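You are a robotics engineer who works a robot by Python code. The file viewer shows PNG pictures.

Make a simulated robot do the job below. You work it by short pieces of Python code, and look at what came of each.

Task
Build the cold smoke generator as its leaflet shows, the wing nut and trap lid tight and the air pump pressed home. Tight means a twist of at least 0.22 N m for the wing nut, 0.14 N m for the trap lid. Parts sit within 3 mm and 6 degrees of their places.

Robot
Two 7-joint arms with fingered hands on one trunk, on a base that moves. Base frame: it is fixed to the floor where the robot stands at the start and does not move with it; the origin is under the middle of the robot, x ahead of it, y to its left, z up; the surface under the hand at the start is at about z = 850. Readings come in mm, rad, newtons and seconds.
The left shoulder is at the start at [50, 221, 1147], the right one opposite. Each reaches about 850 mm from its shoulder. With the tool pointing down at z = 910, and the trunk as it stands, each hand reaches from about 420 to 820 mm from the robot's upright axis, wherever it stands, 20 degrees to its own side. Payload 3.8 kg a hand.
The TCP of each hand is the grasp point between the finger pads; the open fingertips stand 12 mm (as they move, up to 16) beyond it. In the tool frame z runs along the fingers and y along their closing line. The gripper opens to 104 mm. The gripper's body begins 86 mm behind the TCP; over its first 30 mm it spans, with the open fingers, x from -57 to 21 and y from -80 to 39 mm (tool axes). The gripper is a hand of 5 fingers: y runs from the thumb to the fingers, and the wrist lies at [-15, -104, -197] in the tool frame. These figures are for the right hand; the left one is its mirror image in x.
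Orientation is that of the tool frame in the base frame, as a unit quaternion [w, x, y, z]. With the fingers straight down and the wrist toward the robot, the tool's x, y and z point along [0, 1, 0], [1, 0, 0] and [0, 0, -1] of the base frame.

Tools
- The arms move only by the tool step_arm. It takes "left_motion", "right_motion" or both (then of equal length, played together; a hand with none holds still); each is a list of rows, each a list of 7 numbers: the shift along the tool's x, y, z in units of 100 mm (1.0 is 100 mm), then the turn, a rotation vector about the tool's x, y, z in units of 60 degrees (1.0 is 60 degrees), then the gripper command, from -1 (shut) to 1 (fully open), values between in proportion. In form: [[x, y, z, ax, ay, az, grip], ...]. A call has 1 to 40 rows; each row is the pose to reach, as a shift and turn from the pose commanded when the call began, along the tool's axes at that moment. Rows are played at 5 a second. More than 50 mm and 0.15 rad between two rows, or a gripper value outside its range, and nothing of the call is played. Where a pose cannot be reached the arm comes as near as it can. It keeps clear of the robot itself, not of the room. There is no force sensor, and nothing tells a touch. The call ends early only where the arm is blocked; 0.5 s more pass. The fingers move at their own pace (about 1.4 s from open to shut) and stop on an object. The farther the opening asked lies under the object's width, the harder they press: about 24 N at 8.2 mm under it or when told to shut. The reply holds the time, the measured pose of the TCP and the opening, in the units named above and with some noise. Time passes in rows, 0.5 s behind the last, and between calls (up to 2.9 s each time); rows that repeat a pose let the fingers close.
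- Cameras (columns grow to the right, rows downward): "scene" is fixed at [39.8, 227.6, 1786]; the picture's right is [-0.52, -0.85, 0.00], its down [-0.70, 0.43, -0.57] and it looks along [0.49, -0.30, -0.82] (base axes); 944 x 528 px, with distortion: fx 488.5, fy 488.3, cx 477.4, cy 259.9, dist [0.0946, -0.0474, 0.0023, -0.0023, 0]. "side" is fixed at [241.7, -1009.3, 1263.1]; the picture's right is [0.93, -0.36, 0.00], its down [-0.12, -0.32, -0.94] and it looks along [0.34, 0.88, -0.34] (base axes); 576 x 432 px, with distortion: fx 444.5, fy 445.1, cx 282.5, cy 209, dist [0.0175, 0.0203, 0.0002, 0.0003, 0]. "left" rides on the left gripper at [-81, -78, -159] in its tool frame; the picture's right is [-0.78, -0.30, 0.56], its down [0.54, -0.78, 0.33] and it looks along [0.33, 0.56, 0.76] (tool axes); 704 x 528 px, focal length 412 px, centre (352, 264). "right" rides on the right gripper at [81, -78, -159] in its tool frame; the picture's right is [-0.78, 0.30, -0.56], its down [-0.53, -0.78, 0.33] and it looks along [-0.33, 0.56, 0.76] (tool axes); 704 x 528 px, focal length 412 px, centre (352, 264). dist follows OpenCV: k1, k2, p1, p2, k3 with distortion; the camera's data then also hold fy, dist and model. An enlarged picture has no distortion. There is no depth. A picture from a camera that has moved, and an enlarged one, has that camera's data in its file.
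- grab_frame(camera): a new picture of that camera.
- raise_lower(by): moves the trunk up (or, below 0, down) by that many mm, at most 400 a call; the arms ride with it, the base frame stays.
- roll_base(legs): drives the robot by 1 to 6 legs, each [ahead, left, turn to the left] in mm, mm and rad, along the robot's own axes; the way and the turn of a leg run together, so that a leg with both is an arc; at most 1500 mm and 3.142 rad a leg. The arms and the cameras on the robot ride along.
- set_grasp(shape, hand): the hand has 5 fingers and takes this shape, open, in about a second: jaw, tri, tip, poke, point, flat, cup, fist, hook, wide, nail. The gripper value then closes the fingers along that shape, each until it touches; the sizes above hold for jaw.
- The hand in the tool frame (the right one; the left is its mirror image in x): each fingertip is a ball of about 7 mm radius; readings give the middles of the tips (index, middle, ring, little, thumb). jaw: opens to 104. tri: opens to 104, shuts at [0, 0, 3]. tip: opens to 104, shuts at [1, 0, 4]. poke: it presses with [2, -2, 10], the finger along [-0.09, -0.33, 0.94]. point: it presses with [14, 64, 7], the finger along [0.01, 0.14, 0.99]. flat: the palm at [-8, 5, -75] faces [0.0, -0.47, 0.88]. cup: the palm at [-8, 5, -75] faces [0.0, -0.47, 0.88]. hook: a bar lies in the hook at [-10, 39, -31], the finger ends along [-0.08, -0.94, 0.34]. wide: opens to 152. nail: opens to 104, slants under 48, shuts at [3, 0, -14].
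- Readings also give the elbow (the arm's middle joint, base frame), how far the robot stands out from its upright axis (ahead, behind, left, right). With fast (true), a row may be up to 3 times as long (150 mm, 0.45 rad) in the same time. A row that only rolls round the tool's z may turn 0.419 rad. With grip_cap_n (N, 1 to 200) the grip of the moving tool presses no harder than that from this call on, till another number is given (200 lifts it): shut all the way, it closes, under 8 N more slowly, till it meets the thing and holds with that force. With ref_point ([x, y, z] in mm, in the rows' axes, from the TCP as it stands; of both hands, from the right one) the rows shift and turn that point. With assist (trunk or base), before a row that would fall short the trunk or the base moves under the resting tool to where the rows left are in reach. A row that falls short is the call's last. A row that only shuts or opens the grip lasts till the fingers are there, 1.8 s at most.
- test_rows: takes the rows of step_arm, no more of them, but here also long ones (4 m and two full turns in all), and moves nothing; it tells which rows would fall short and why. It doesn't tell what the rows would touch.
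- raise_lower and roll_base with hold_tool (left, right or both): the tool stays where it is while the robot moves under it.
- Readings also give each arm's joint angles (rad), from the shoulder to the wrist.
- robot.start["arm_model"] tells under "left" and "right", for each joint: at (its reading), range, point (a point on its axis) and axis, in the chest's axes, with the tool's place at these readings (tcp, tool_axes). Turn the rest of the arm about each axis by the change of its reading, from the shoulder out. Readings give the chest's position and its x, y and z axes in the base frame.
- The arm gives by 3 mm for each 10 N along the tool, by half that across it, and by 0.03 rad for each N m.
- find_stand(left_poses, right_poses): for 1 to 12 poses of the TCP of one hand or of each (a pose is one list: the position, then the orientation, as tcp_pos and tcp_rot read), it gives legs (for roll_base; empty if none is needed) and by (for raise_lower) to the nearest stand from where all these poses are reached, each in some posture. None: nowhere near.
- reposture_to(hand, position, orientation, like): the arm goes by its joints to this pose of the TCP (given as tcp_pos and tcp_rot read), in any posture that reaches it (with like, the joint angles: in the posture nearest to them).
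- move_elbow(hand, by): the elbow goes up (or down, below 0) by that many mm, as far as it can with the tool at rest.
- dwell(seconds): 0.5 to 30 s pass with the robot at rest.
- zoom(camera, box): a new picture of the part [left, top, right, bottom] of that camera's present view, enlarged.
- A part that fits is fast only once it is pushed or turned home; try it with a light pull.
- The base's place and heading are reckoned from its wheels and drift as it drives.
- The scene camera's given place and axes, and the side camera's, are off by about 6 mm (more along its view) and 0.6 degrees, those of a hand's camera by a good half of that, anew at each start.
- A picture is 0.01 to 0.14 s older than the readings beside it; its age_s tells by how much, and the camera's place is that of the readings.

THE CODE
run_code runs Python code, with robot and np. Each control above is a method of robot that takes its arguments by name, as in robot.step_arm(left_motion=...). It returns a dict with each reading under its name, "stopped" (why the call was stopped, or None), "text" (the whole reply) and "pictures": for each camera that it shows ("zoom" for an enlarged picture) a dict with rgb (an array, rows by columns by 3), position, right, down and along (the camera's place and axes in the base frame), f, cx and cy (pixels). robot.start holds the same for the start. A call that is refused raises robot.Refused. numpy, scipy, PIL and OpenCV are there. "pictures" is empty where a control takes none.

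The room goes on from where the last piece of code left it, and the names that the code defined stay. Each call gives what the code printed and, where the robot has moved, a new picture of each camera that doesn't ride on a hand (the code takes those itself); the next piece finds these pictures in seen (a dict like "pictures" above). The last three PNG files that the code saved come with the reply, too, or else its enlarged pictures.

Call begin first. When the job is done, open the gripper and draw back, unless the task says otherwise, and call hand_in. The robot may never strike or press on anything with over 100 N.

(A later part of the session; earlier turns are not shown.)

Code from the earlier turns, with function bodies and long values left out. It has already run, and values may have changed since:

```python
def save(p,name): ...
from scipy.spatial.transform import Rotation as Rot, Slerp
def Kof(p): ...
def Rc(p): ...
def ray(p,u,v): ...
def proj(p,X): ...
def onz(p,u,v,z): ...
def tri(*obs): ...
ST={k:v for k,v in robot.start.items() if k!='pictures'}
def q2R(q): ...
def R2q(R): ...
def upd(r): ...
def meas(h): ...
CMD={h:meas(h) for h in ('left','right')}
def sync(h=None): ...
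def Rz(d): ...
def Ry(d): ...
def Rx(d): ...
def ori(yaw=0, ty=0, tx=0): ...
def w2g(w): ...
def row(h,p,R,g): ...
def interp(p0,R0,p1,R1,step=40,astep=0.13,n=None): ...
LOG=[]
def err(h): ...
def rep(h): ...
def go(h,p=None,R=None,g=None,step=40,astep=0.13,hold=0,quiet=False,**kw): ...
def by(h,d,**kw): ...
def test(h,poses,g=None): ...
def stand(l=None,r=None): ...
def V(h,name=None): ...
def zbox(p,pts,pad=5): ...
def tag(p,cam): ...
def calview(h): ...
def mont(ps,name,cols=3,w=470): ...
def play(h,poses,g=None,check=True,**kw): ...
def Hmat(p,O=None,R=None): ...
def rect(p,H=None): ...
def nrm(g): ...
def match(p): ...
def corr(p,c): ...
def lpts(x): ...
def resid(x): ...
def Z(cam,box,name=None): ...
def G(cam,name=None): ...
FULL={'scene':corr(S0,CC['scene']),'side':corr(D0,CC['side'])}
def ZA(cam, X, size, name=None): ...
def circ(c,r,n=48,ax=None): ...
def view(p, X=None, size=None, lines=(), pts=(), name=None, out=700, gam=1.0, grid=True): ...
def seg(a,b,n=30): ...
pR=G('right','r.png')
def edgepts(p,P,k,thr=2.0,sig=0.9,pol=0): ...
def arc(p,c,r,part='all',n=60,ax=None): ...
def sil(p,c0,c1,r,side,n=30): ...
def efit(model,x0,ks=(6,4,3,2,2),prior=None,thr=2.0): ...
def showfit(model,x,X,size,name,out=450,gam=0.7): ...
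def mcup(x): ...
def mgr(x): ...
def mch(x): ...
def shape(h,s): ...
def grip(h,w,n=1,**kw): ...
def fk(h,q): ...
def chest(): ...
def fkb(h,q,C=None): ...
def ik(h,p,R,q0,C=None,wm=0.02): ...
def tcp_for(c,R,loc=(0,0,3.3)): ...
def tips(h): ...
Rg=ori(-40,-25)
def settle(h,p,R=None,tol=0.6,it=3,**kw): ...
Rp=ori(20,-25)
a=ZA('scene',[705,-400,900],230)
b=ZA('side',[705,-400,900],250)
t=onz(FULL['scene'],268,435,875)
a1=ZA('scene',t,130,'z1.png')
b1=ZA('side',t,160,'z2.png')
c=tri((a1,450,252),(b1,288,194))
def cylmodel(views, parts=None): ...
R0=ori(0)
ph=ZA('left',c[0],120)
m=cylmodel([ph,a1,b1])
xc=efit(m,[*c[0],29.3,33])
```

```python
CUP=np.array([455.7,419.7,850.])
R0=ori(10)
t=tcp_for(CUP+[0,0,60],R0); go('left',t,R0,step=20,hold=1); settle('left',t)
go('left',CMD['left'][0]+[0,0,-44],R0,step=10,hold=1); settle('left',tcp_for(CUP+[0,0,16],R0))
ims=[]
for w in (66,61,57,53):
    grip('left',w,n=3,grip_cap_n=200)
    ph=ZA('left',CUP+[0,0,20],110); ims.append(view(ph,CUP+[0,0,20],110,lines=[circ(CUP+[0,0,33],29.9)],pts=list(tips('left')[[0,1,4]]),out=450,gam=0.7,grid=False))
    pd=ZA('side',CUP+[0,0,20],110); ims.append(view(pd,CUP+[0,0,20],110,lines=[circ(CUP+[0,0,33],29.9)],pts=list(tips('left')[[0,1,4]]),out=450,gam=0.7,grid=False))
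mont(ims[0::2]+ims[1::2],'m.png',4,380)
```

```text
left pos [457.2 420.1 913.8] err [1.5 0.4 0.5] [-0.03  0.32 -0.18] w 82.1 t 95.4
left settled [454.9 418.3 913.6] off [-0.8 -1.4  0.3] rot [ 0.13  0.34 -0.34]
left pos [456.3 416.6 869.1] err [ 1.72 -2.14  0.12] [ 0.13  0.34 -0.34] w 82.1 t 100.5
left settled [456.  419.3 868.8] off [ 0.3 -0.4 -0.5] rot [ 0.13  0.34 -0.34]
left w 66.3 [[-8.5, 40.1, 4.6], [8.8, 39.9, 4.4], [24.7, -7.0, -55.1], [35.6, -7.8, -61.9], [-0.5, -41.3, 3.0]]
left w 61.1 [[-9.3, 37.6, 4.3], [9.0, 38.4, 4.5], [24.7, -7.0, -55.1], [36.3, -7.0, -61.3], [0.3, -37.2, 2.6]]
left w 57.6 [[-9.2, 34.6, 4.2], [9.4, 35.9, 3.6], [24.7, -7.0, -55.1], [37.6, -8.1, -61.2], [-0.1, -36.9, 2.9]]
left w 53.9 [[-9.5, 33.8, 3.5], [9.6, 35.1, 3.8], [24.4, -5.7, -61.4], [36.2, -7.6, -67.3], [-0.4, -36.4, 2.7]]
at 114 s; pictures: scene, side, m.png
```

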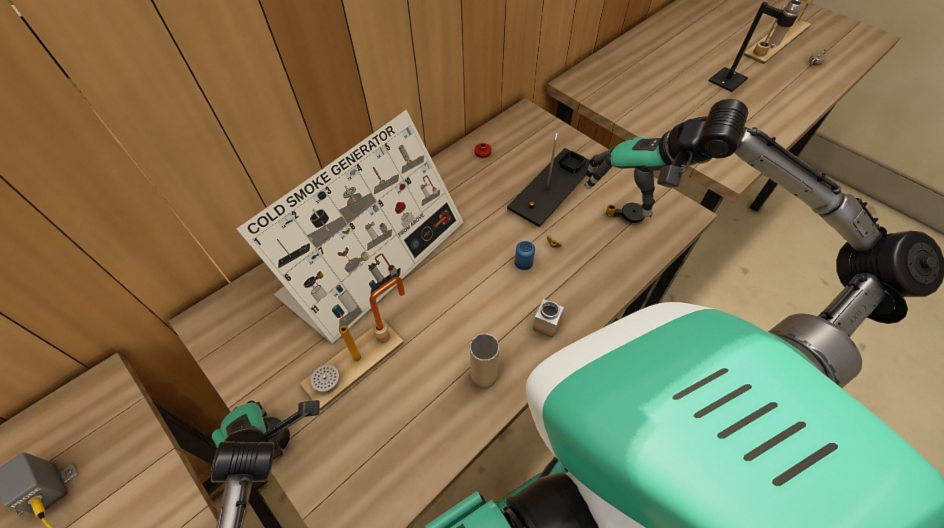

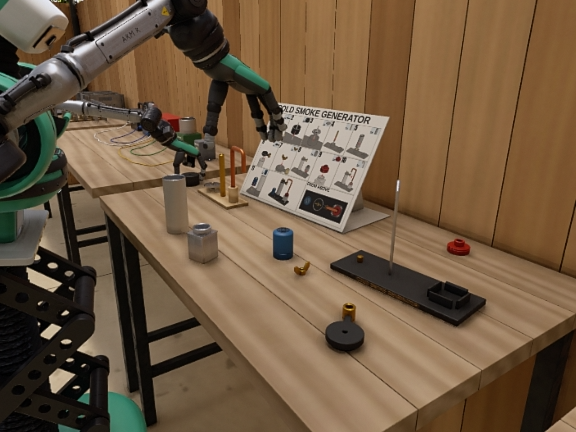

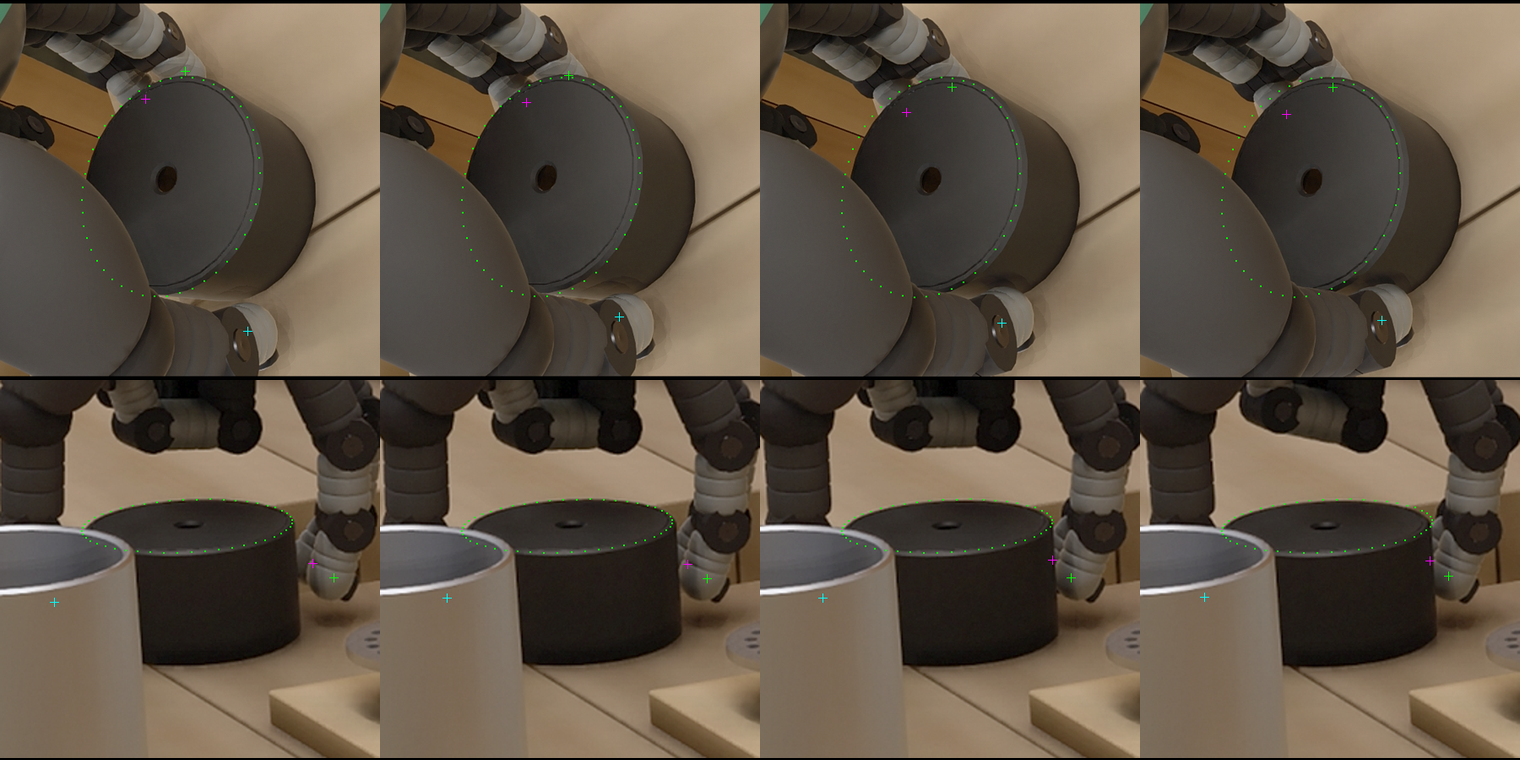

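```python
HB=[285,280,485,430]
def hv(h='left',box=None):
    p=Z(h,box or ([270,260,490,425] if h=='left' else [214,260,434,425])); return p
def st(h): print(h,'t',ST['clock'],'w',ST[h+'_gripper_width'],np.array(ST[h+'_fingertips'])[[0,1,4]].ravel(),'ring z',ST[h+'_fingertips'][2][2])
ims=[hv()]
by('left',[-6,-6,5],step=4,hold=1); st('left'); ims.append(hv())
by('left',[-30,-25,0],step=10,hold=1); st('left'); ims.append(hv())
if ST['left_gripper_width']>50:
    by('left',[-30,-40,0],step=12,hold=1); st('left'); ims.append(hv())
    by('left',[-25,-70,0],step=15,hold=1); st('left'); ims.append(hv())
    upd(robot.dwell(seconds=10)); st('left'); ims.append(hv())
mont(ims,'m.png',3,470)
```

```text
left pos [448.7 412.9 875.6] err [0.84 0.08 0.82] [ 0.13  0.34 -0.34] w 54.1 t 118.0
left t 118.0 w 54.1 [ -8.8  34.3   4.9   8.6  34.    5.3  -0.4 -36.4   2.7] ring z -59.5
left pos [419.  388.  874.6] err [ 1.14  0.18 -0.18] [ 0.    0.   -0.18] w 54.2 t 120.5
left t 120.5 w 54.2 [ -8.9  34.2   3.5   9.2  34.3   3.9  -0.4 -36.4   2.7] ring z -61.1
left pos [387.3 347.  874.7] err [-0.56 -0.82 -0.08] [ 0.    0.   -0.18] w 53.9 t 123.0
left t 123.0 w 53.9 [ -8.9  34.2   3.5   9.2  34.3   3.9  -0.4 -36.4   2.7] ring z -61.1
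NOT PLAYED: left hand would fall short: row 3, 4, 5, 6 (row 3: joint 4 at its end (1 is at the shoulder); short by 15.0 mm and 0.0 rad; the last pose is in reach with the trunk moved by 50.0 mm; with assist the robot looks for a place from which the rows are in reach)
left pos [387.3 347.  874.7] err [-0.56 -0.82 -0.08] [ 0.    0.   -0.18] w 53.9 t 123.0
left t 123.0 w 53.9 [ -8.9  34.2   3.5   9.2  34.3   3.9  -0.4 -36.4   2.7] ring z -61.1
left t 134.2 w 54.2 [ -8.9  34.2   3.5   9.2  34.3   3.9  -0.4 -36.4   2.7] ring z -62.1
at 135 s; pictures: scene, side, m.png
```

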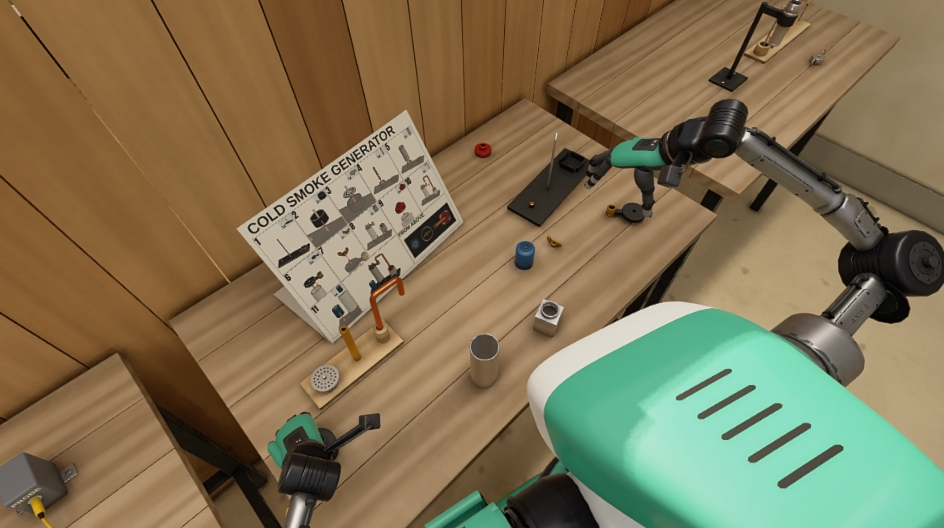

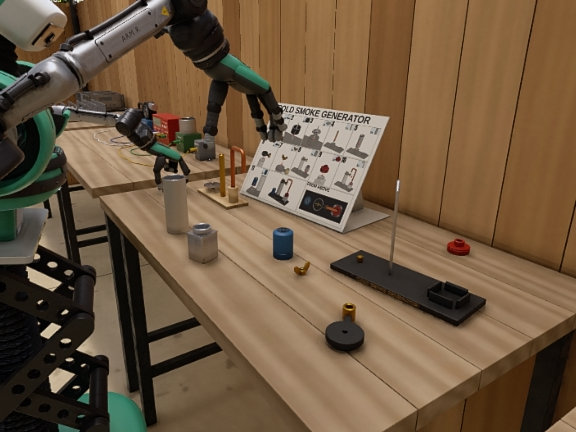

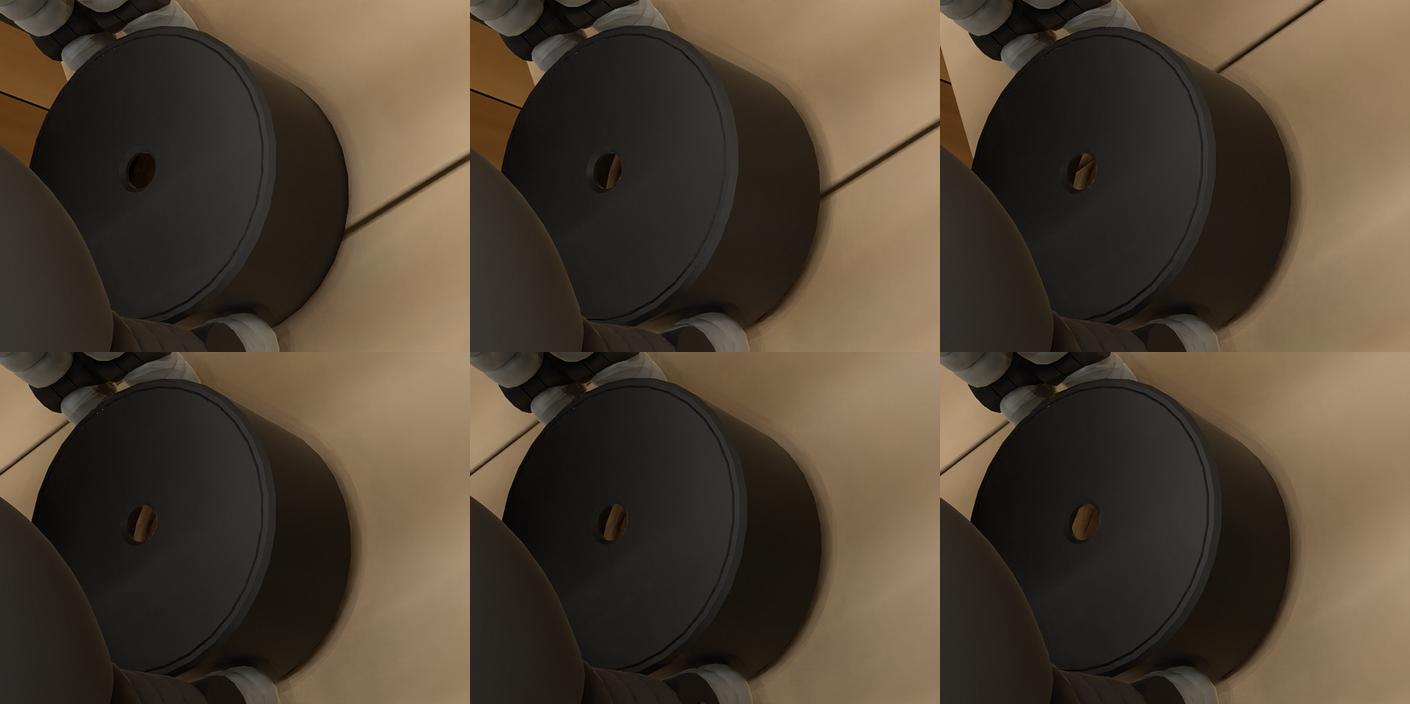

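```python
print([onz(FULL['scene'],*uv,850) for uv in[(717,210),(632,300),(530,403),(470,445),(305,527)]])
def margins(h,poses,q=None,C=None):
    q=np.array(ST[h+'_joint angles']) if q is None else q; o=[]
    for p,R in poses:
        q,e,m=ik(h,np.array(p,float),R,q,C); o.append((round(e),float(round(m,2))))
    return o
for xy in [(390,330),(410,230)]:
  for yaw in (-90,-60,-30,0):
    ps=[(tcp_for([*xy,885],ori(yaw,t)),ori(yaw,t)) for t in (0,22,45,0,-22,-45)]
    print(xy,yaw,margins('left',ps),test('left',ps).split('\n')[0][:110])
```

```text
[array([ 434.93, -698.18,  850.  ]), array([ 341.11, -346.08,  850.  ]), array([264.89, -22.98, 850.  ]), array([257.41, 115.37, 850.  ]), array([288.17, 413.17, 850.  ])]
(390, 330) -90 [(0, 0.63), (0, 0.38), (0, 0.23), (0, 0.63), (0, 0.38), (0, 0.12)] every row is in reach
(390, 330) -60 [(0, 0.43), (0, 0.15), (9, 0.0), (0, 0.43), (0, 0.71), (0, 0.48)] left hand would fall short: row 3 (row 3: joint 4 at its end (1 is at the shoulder); short by 2.0 mm and 0.087
(390, 330) -30 [(0, 0.23), (1, 0.0), (36, 0.0), (0, 0.23), (0, 0.5), (0, 0.24)] left hand would fall short: row 3, 4 (row 3: joint 4 at its end (1 is at the shoulder); short by 2.0 mm and 0.
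(390, 330) 0 [(0, 0.07), (4, 0.0), (0, 0.02), (0, 0.07), (0, 0.23), (0, 0.45)] left hand would fall short: row 2, 3, 4 (row 2: joint 4 at its end (1 is at the shoulder); short by 2.0 mm and
(410, 230) -90 [(0, 0.54), (0, 0.26), (0, 0.08), (0, 0.54), (0, 0.49), (0, 0.23)] every row is in reach
(410, 230) -60 [(0, 0.33), (0, 0.07), (29, 0.0), (0, 0.33), (0, 0.63), (0, 0.5)] left hand would fall short: row 3, 4 (row 3: joint 4 at its end (1 is at the shoulder); short by 2.0 mm and 0.
(410, 230) -30 [(0, 0.14), (5, 0.0), (16, 0.0), (0, 0.14), (0, 0.36), (0, 0.62)] left hand would fall short: row 3, 4 (row 3: joint 4 at its end (1 is at the shoulder); short by 3.0 mm and 0.
(410, 230) 0 [(0, 0.03), (0, 0.06), (0, 0.17), (0, 0.03), (0, 0.11), (0, 0.27)] every row is in reach
at 151 s; pictures: scene, side
```

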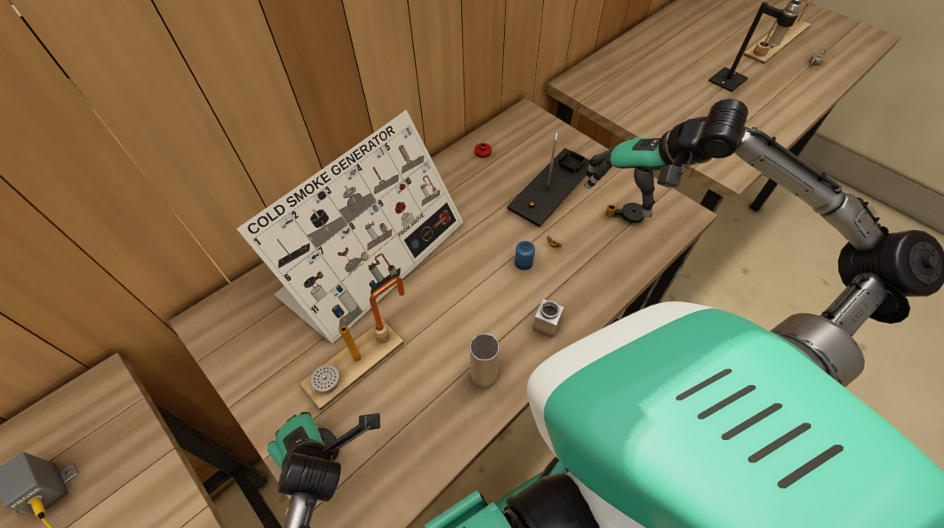

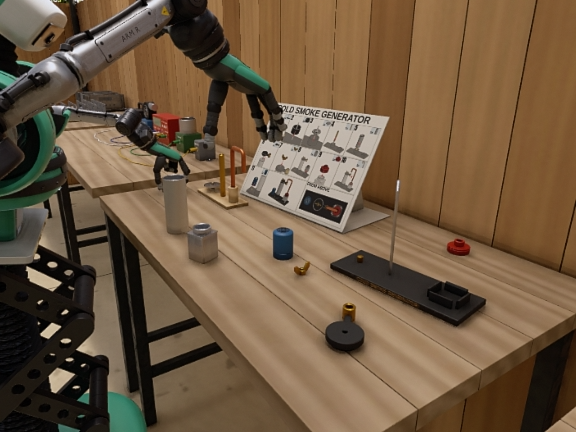

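```python
go('left',[390,332,874.7],step=8,quiet=True)
by('left',[0,0,-6],step=3,hold=1)
grip('left',78,n=2)
by('left',[0,0,50],step=20)
r=upd(robot.raise_lower(by=120)); print(r['text']); sync()
for yaw in (0,13):
    ps=[(tcp_for([390,332,z],ori(yaw,t)),ori(yaw,t)) for t,z in ((0,950),(22,920),(45,866),(45,890),(0,890),(-22,890),(-45,880),(-45,866))]
    print(yaw,margins('left',ps),test('left',ps).split('\n')[0][:160])
```

```text
left pos [390.  331.  869.5] err [ 0.  -1.   0.8] [ 0.    0.   -0.18] w 54.1 t 154.9
left w 80.6 [[-8.8, 46.6, 4.1], [9.7, 46.1, 4.1], [25.4, -7.0, -56.2], [36.1, -8.2, -62.8], [-0.9, -47.8, 2.7]]
left pos [390.2 331.5 918.7] err [ 0.2 -0.5  0. ] [ 0.    0.   -0.18] w 80.6 t 158.0
clock: 160.2
left_tcp_pos: [391.0, 332.3, 1037.7]
left_tcp_rot: [-0.001, 0.644, 0.765, -0.001]
left_gripper_width: 80.6
left_shape: tri
left_fingertips: [[-8.8, 46.6, 4.1], [9.7, 46.1, 4.1], [24.8, -7.7, -54.7], [36.1, -8.2, -62.8], [-0.9, -47.8, 2.7]]
left_joint angles: [1.129, 1.698, -1.23, 2.379, 0.958, -1.056, 1.052]
left_elbow: [16.2, 514.2, 1283.1]
right_tcp_pos: [432.9, -297.6, 1248.0]
right_tcp_rot: [0.001, 0.574, 0.819, 0.0]
right_gripper_width: 96.5
right_shape: jaw
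right_fingertips: [[6.2, 57.1, 3.0], [-10.5, 59.2, 3.1], [-28.3, 59.8, 0.4], [-43.0, 56.0, -19.1], [-0.2, -58.9, 1.4]]
right_joint angles: [-0.112, 1.845, 0.559, 2.002, 1.843, -1.18, 0.246]
right_elbow: [57.5, -498.7, 1356.2]
trunk travel left (down, up): [-340.0, 117.0]
robot x, y, heading: [1.4, 0.9, -0.002]
stands out: [511.0, 316.0, 583.0, 572.0]
chest position: [-18.4, -0.8, 1269.5]
chest axes: [[0.9993, 0.0, -0.0374], [0.0, 1.0, 0.0], [0.0374, 0.0, 0.9993]]
0 [(0, 0.24), (0, 0.22), (0, 0.43), (0, 0.36), (0, 0.34), (0, 0.51), (0, 0.81), (0, 0.85)] every row is in reach
13 [(0, 0.2), (0, 0.26), (0, 0.23), (0, 0.25), (0, 0.31), (0, 0.41), (0, 0.66), (0, 0.69)] every row is in reach
at 164 s; pictures: scene, side
```

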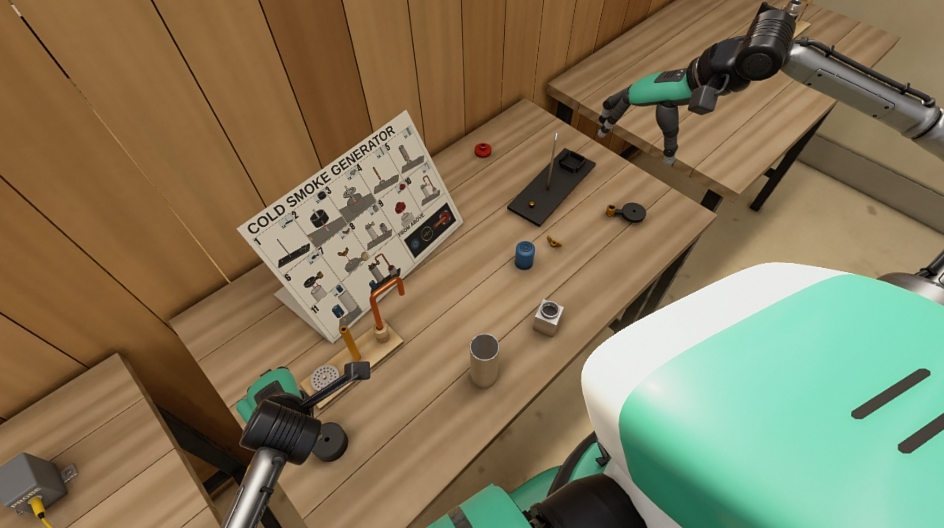

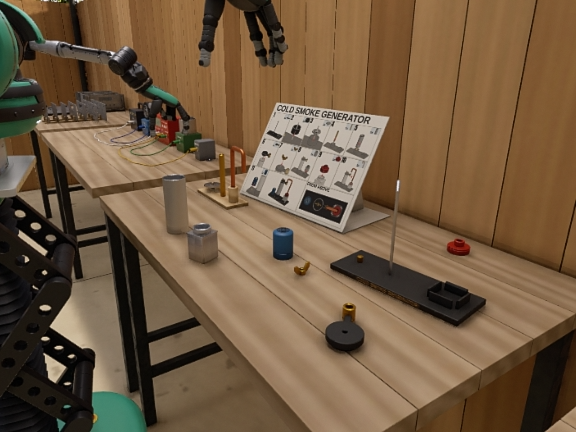

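```python
c=[390,330,883]
ph=ZA('left',c,120); ps=ZA('scene',c,120)
m=cylmodel([ph,ps]); xc=efit(m,[*c,29.9,33],ks=(12,8,4,3,2),prior=[9,9,.3,.3,.3]); i1=showfit(m,xc,np.array(c)-[0,0,15],100,None)
CUP=np.array([xc[0],xc[1],850])
Ra=ori(0,45)
go('left',tcp_for(CUP+[0,0,110],Ra),Ra,astep=0.1,hold=1)
t=tcp_for(CUP+[0,0,50],Ra); go('left',t,step=20,hold=1); settle('left',t)
ph=G('left'); i2=view(ph,lines=[circ(CUP+[0,0,33],29.9)],out=450,gam=0.7)
mont(i1+[i2],'m.png',3,450)
```

```text
fit [388.02 330.79 885.46  29.75  31.07] med res 0.25 n 274
left pos [387.2 328.7 963.9] err [-0.82  0.24  1.57] [ 0.15 -0.14  0.12] w 80.6 t 171.3
left pos [388.  326.8 903.9] err [-0.02 -1.66  1.57] [ 0.15 -0.2   0.27] w 80.6 t 172.8
left settled [387.2 328.7 902.7] off [-0.82  0.24  0.37] rot [ 0.08 -0.06  0.15]
at 176 s; pictures: scene, side, m.png
```

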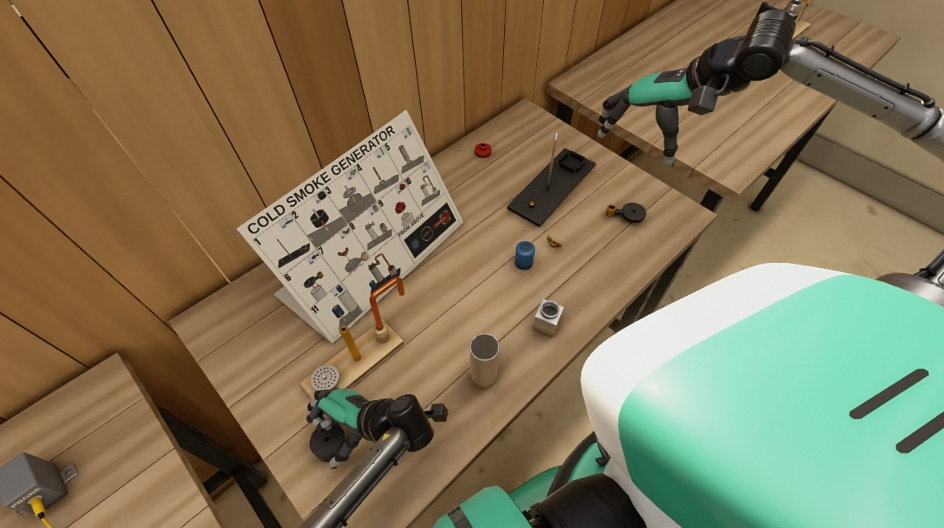

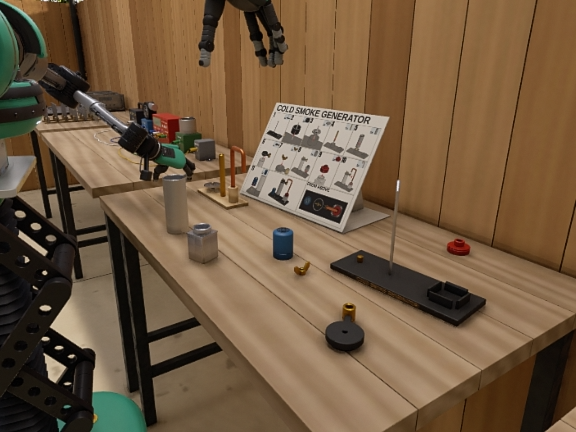

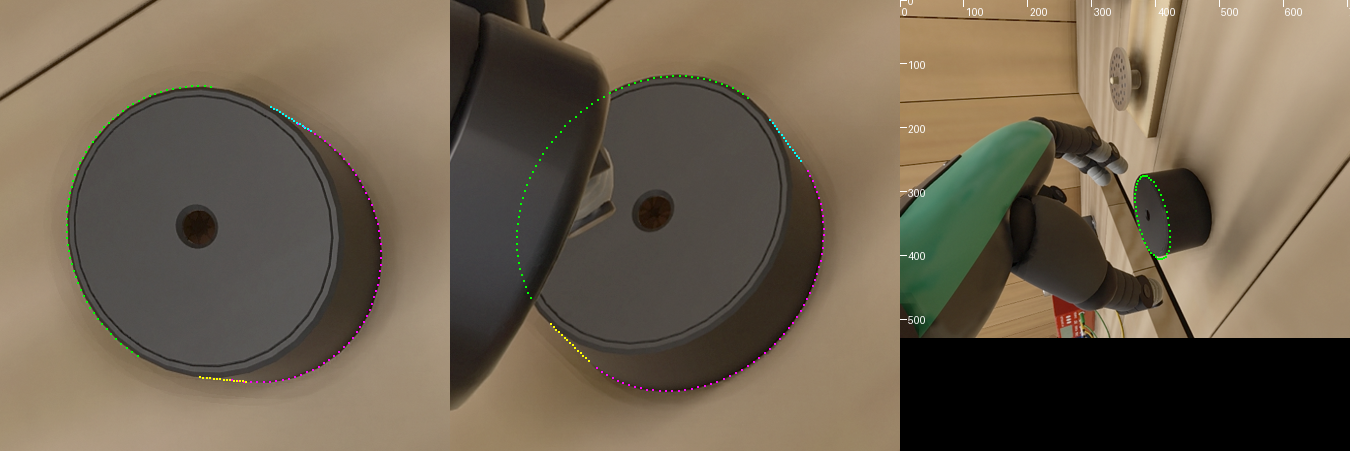

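```python
ph=ZA('left',CUP+[0,0,16],110)
m=cylmodel([ph,ps]); xc=efit(m,[389,331,883,29.9,33],ks=(12,8,4,3,2),prior=[9,9,.003,.003,.003]); CUP=np.array([xc[0],xc[1],850])
t=tcp_for(CUP+[0,0,17.5],Ra); go('left',CMD['left'][0]+t-meas('left')[0],step=8,hold=1); settle('left',t)
ims=[hv()]
grip('left',62,n=1); grip('left',53,n=3); st('left'); ims.append(hv())
by('left',[0,0,8],step=4,hold=1); st('left'); ims.append(hv())
upd(robot.dwell(seconds=6)); st('left'); ims.append(hv())
mont(ims,'m.png',2,600)
```

```text
fit [389.67 331.38 883.    29.9   33.  ] med res 0.29 n 217
left pos [390.1 329.5 870.3] err [-0.35  0.15  1.79] [ 0.15 -0.14  0.12] w 80.6 t 181.4
left settled [388.7 329.1 870.2] off [-0.97  0.05  0.37] rot [ 0.15 -0.14  0.12]
left w 59.4 [[-7.9, 36.9, 3.8], [9.6, 37.2, 3.9], [25.2, -6.8, -55.7], [36.1, -8.2, -62.8], [-0.3, -36.9, 3.5]]
left w 55.1 [[-9.2, 35.6, 3.7], [8.4, 35.5, 4.2], [24.3, -5.5, -63.0], [36.4, -6.1, -69.7], [-0.6, -35.1, 2.4]]
left t 187.9 w 55.1 [ -9.2  35.6   3.7   8.4  35.5   4.2  -0.6 -35.1   2.4] ring z -63.0
left pos [389.1 329.9 878.3] err [-0.31  0.28  1.95] [ 0.08 -0.06  0.15] w 54.5 t 189.9
left t 189.9 w 54.5 [ -9.2  35.6   3.7   8.4  35.5   4.2  -1.5 -35.4   4. ] ring z -64.3
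left t 196.5 w 54.8 [ -9.2  35.6   3.7   9.2  35.1   3.6   0.4 -35.    3.2] ring z -64.3
at 197 s; pictures: scene, side, m.png
```

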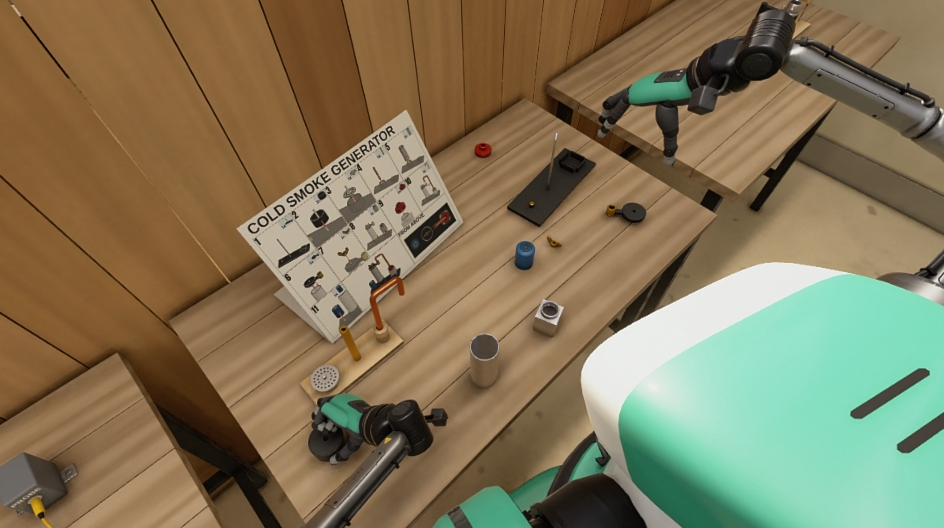

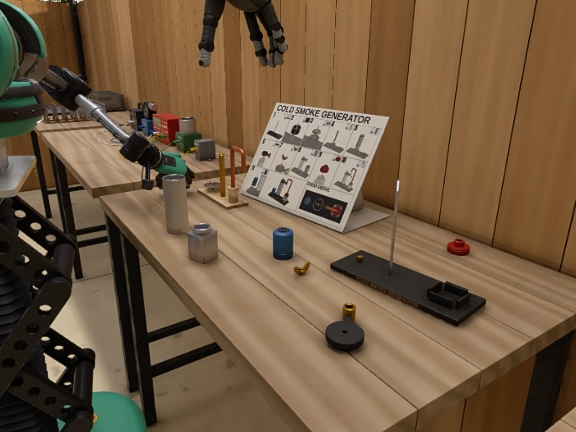

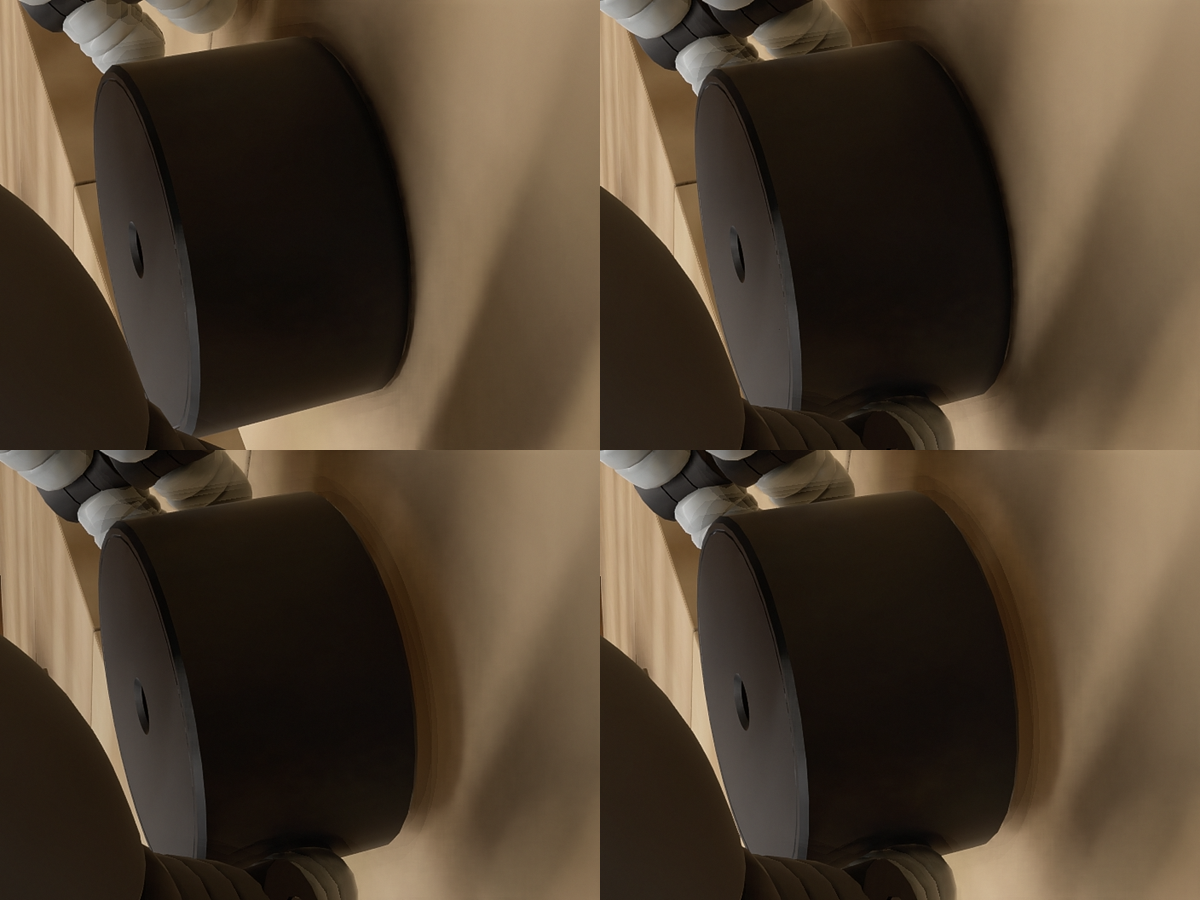

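```python
def sweep(h,c,yaw,t0,t1,dz=0,loc=(0,0,3.3),stp=4.5):
    n=int(np.ceil(abs(t1-t0)/stp)); ps=[(tcp_for(c,ori(yaw,t),loc),ori(yaw,t)) for t in np.linspace(t0,t1,n+1)[1:]]
    return play(h,ps+[ps[-1]])
cc=CUP+[0,0,42]
go('left',tcp_for(cc,Ra),step=6,quiet=True)
sweep('left',cc,0,45,-45); rep('left'); st('left')
Rb=ori(0,-45)
p,R=meas('left'); c=p+R@[0,0,3.3]
Ay=Rx(90)
ims=[view(q,c,120,lines=[circ(c+[0,15.5,0],29.9,ax=Ay),circ(c+[0,-17.5,0],29.9,ax=Ay)],out=450,gam=0.7) for q in (ZA('left',c,120),ZA('scene',c,120),ZA('side',c,120))]
mont(ims,'m.png',3,450)
```

```text
left pos [389.9 333.9 894.1] err [ 0.23  0.19 -0.23] [ 0.03 -0.41  0.08] w 54.7 t 206.8
left t 206.8 w 54.7 [ -8.4  34.9   4.5   9.2  35.1   3.6   0.4 -35.    3.2] ring z -64.4
at 209 s; pictures: scene, side, m.png
```

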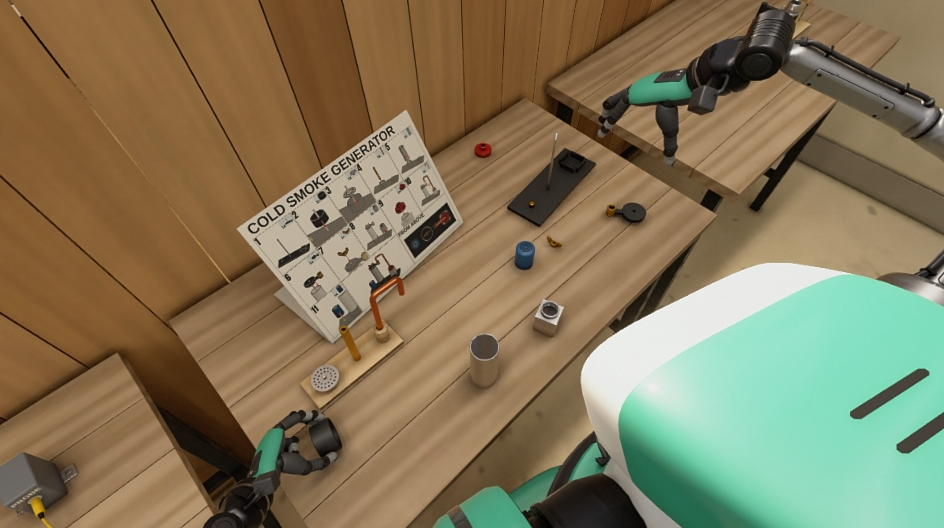

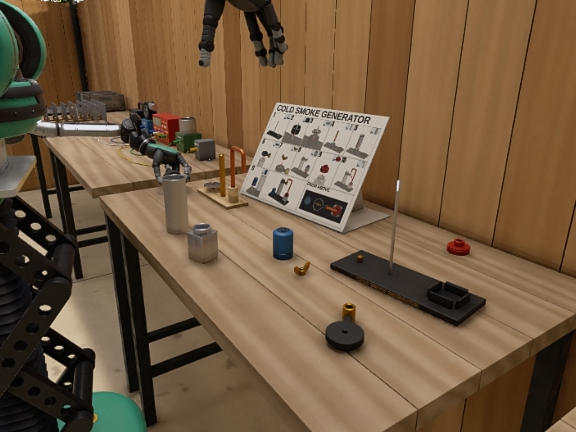

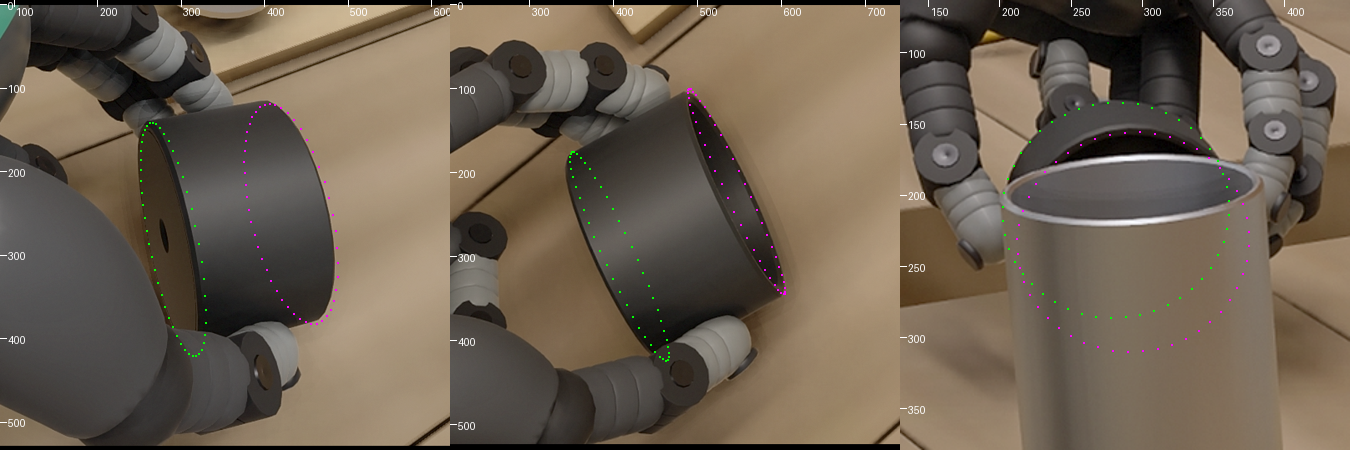

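```python
print(ST['left_elbow'])
by('left',[0,0,-12],step=3,hold=1)
grip('left',60,n=2); grip('left',70,n=2)
p,R=meas('left'); c=p+R@[0,0,3.3]; print(c)
def three(c,size,lines=(),h='left',pts=(),gam=0.7,out=450):
    global P3
    P3=[ZA(h,c,size),ZA('scene',c,size),ZA('side',c,size)]
    return [view(q,c,size,lines=lines,pts=pts,out=out,gam=gam) for q in P3]
ims=three(c,120,[circ(c+[0,15.5,0],29.9,ax=Ay),circ(c+[0,-17.5,0],29.9,ax=Ay)])
upd(robot.dwell(seconds=2))
ims+=three(c,120,[circ(c+[0,15.5,0],29.9,ax=Ay),circ(c+[0,-17.5,0],29.9,ax=Ay)])
mont(ims,'m.png',3,450)
```

```text
[-37.2, 431.4, 1072.8]
left pos [391.  332.2 883.9] err [ 1.33 -1.51  1.57] [ 0.03 -0.19  0.17] w 54.4 t 211.9
left w 59.1 [[-8.8, 37.0, 4.4], [8.3, 36.6, 4.1], [25.2, -4.7, -63.3], [36.1, -7.1, -68.5], [0.0, -38.5, 3.0]]
left w 70.1 [[-9.2, 42.0, 5.1], [8.9, 41.1, 4.3], [25.0, -8.0, -55.8], [36.3, -8.1, -61.9], [-0.2, -42.5, 3.0]]
[390.91 329.77 881.27]
at 220 s; pictures: scene, side, m.png
```

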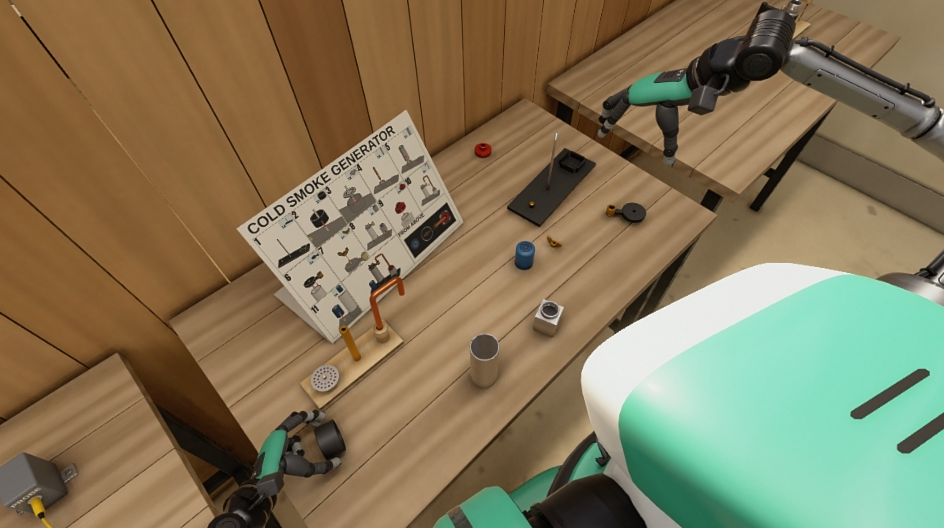

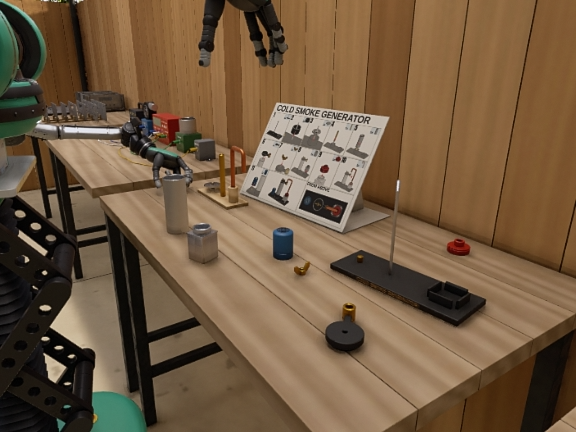

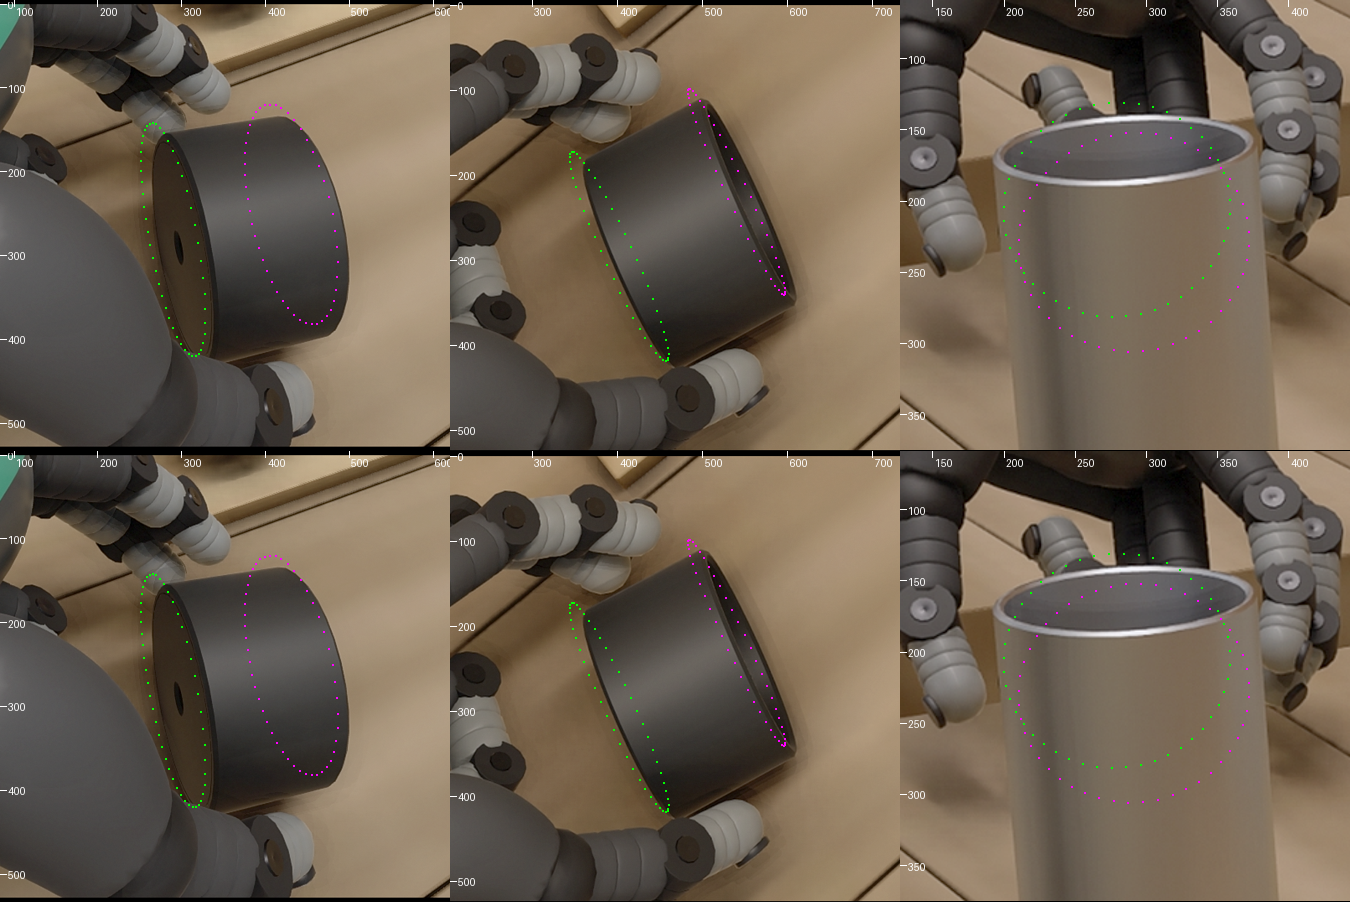

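```python
def sidecyl(views):
    def m(x):
        A=Rz(x[3])@Rx(90); c=np.array(x[:3]); a=A[:,2]*16.5;o=[]
        for p in views:
            s=np.sign((p['position']-c)@a)
            o+=[(p,arc(p,c+s*a,29.9,'back',ax=A,n=30)),(p,arc(p,c-s*a,29.9,'front',ax=A,n=30)),(p,sil(p,c-a,c+a,29.9,1,15)),(p,sil(p,c-a,c+a,29.9,-1,15))]
        return o
    return m
m=sidecyl(P3[:2]); xs=efit(m,[388.5,326.5,880,0],ks=(10,6,4,3,2),prior=[9,9,.003,9]); i1=showfit(m,xs,xs[:3],110,None)
cs=xs[:3]+[0,1.0,0]
grip('left',76)
go('left',tcp_for(cs+[0,0,10],Rb),step=6,quiet=True)
sweep('left',cs+[0,0,10],0,-45,45,stp=6)
Ra=ori(xs[3],45)
t=tcp_for(cs,Ra); go('left',t,Ra,step=5,hold=1); settle('left',t)
i2=[view(ZA('left',cs,110),cs,110,lines=[circ(cs+[0,15.5,0],29.9,ax=Ay),circ(cs+[0,-17.5,0],29.9,ax=Ay)],out=450,gam=0.7)]
mont(i1+i2,'m.png',3,450)
```

```text
fit [387.79 326.63 880.    -0.64] med res 0.44 n 166
left w 75.6 [[-8.7, 43.9, 3.7], [8.4, 45.0, 4.4], [25.0, -8.0, -55.8], [36.8, -8.0, -61.7], [0.0, -46.6, 3.0]]
left pos [387.9 325.2 882.3] err [ 0.14 -0.09 -0.03] [ 0.08  0.1  -0.02] w 75.4 t 229.3
left settled [387.9 325.2 882.3] off [ 0.14 -0.09 -0.03] rot [ 0.08  0.1  -0.02]
at 230 s; pictures: scene, side, m.png
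```

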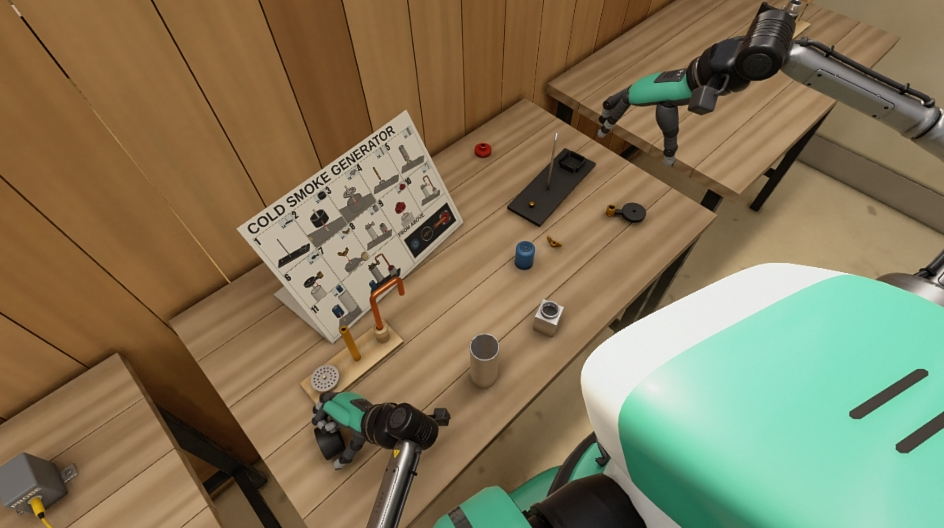

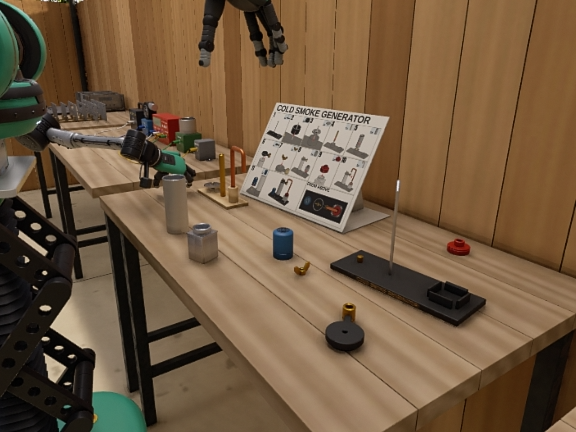

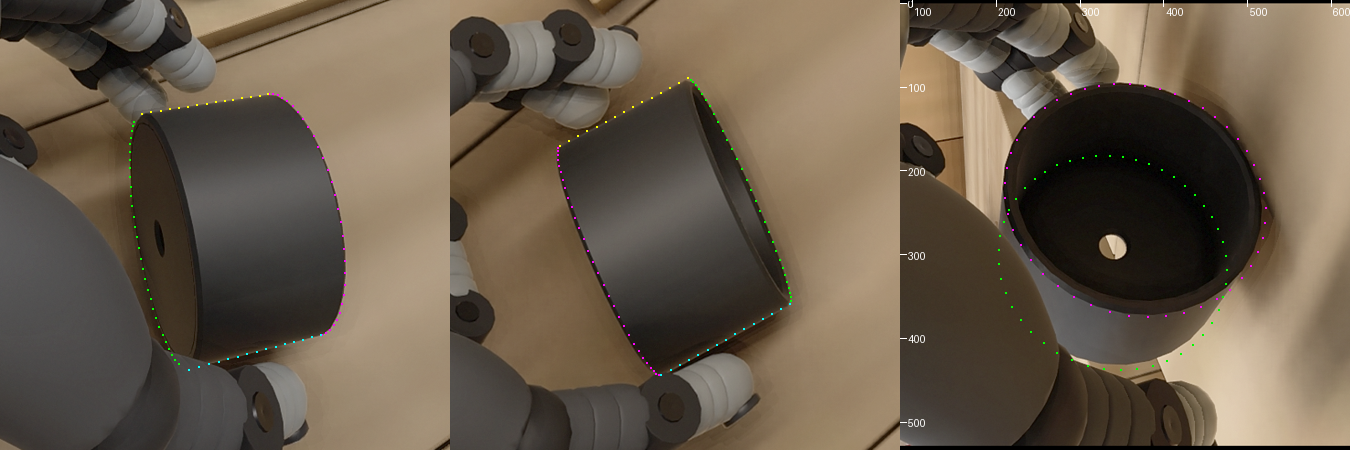

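```python
by('left',[0,-3,0],hold=1,quiet=True)
grip('left',63,n=1); grip('left',53,n=3)
cc=cs+[0,-3,12]
go('left',tcp_for(cc,Ra),step=5,quiet=True)
sweep('left',cc,xs[3],45,-45); rep('left'); st('left')
by('left',[0,0,-14],step=5,hold=1)
p,R=meas('left'); c=p+R@[0,0,3.3]; print(c)
mont(three(c,120,[circ(c+[0,0,14.5],29.9),circ(c+[0,0,-18.5],29.9),circ(c+[0,0,-15.5],4.5)]),'m.png',3,450)
```

```text
left w 62.8 [[-8.6, 38.5, 4.1], [8.3, 38.5, 4.1], [24.9, -6.6, -55.0], [36.4, -8.0, -61.9], [0.5, -38.2, 3.5]]
left w 54.5 [[-8.8, 33.3, 4.0], [9.1, 35.9, 3.4], [25.3, -5.8, -63.3], [36.1, -7.1, -69.2], [-0.3, -36.5, 3.5]]
left pos [389.2 325.9 896.6] err [ 1.39 -1.06  2.27] [-0.08 -0.42  0.47] w 54.3 t 242.6
left t 242.6 w 54.3 [ -9.3  35.    4.3   8.8  32.3   4.6  -0.3 -35.8   3.1] ring z -60.7
left pos [389.5 326.8 883.2] err [ 1.69 -0.16  2.87] [-0.08 -0.42  0.47] w 54.1 t 244.0
[389.51 324.46 880.87]
at 246 s; pictures: scene, side, m.png
```

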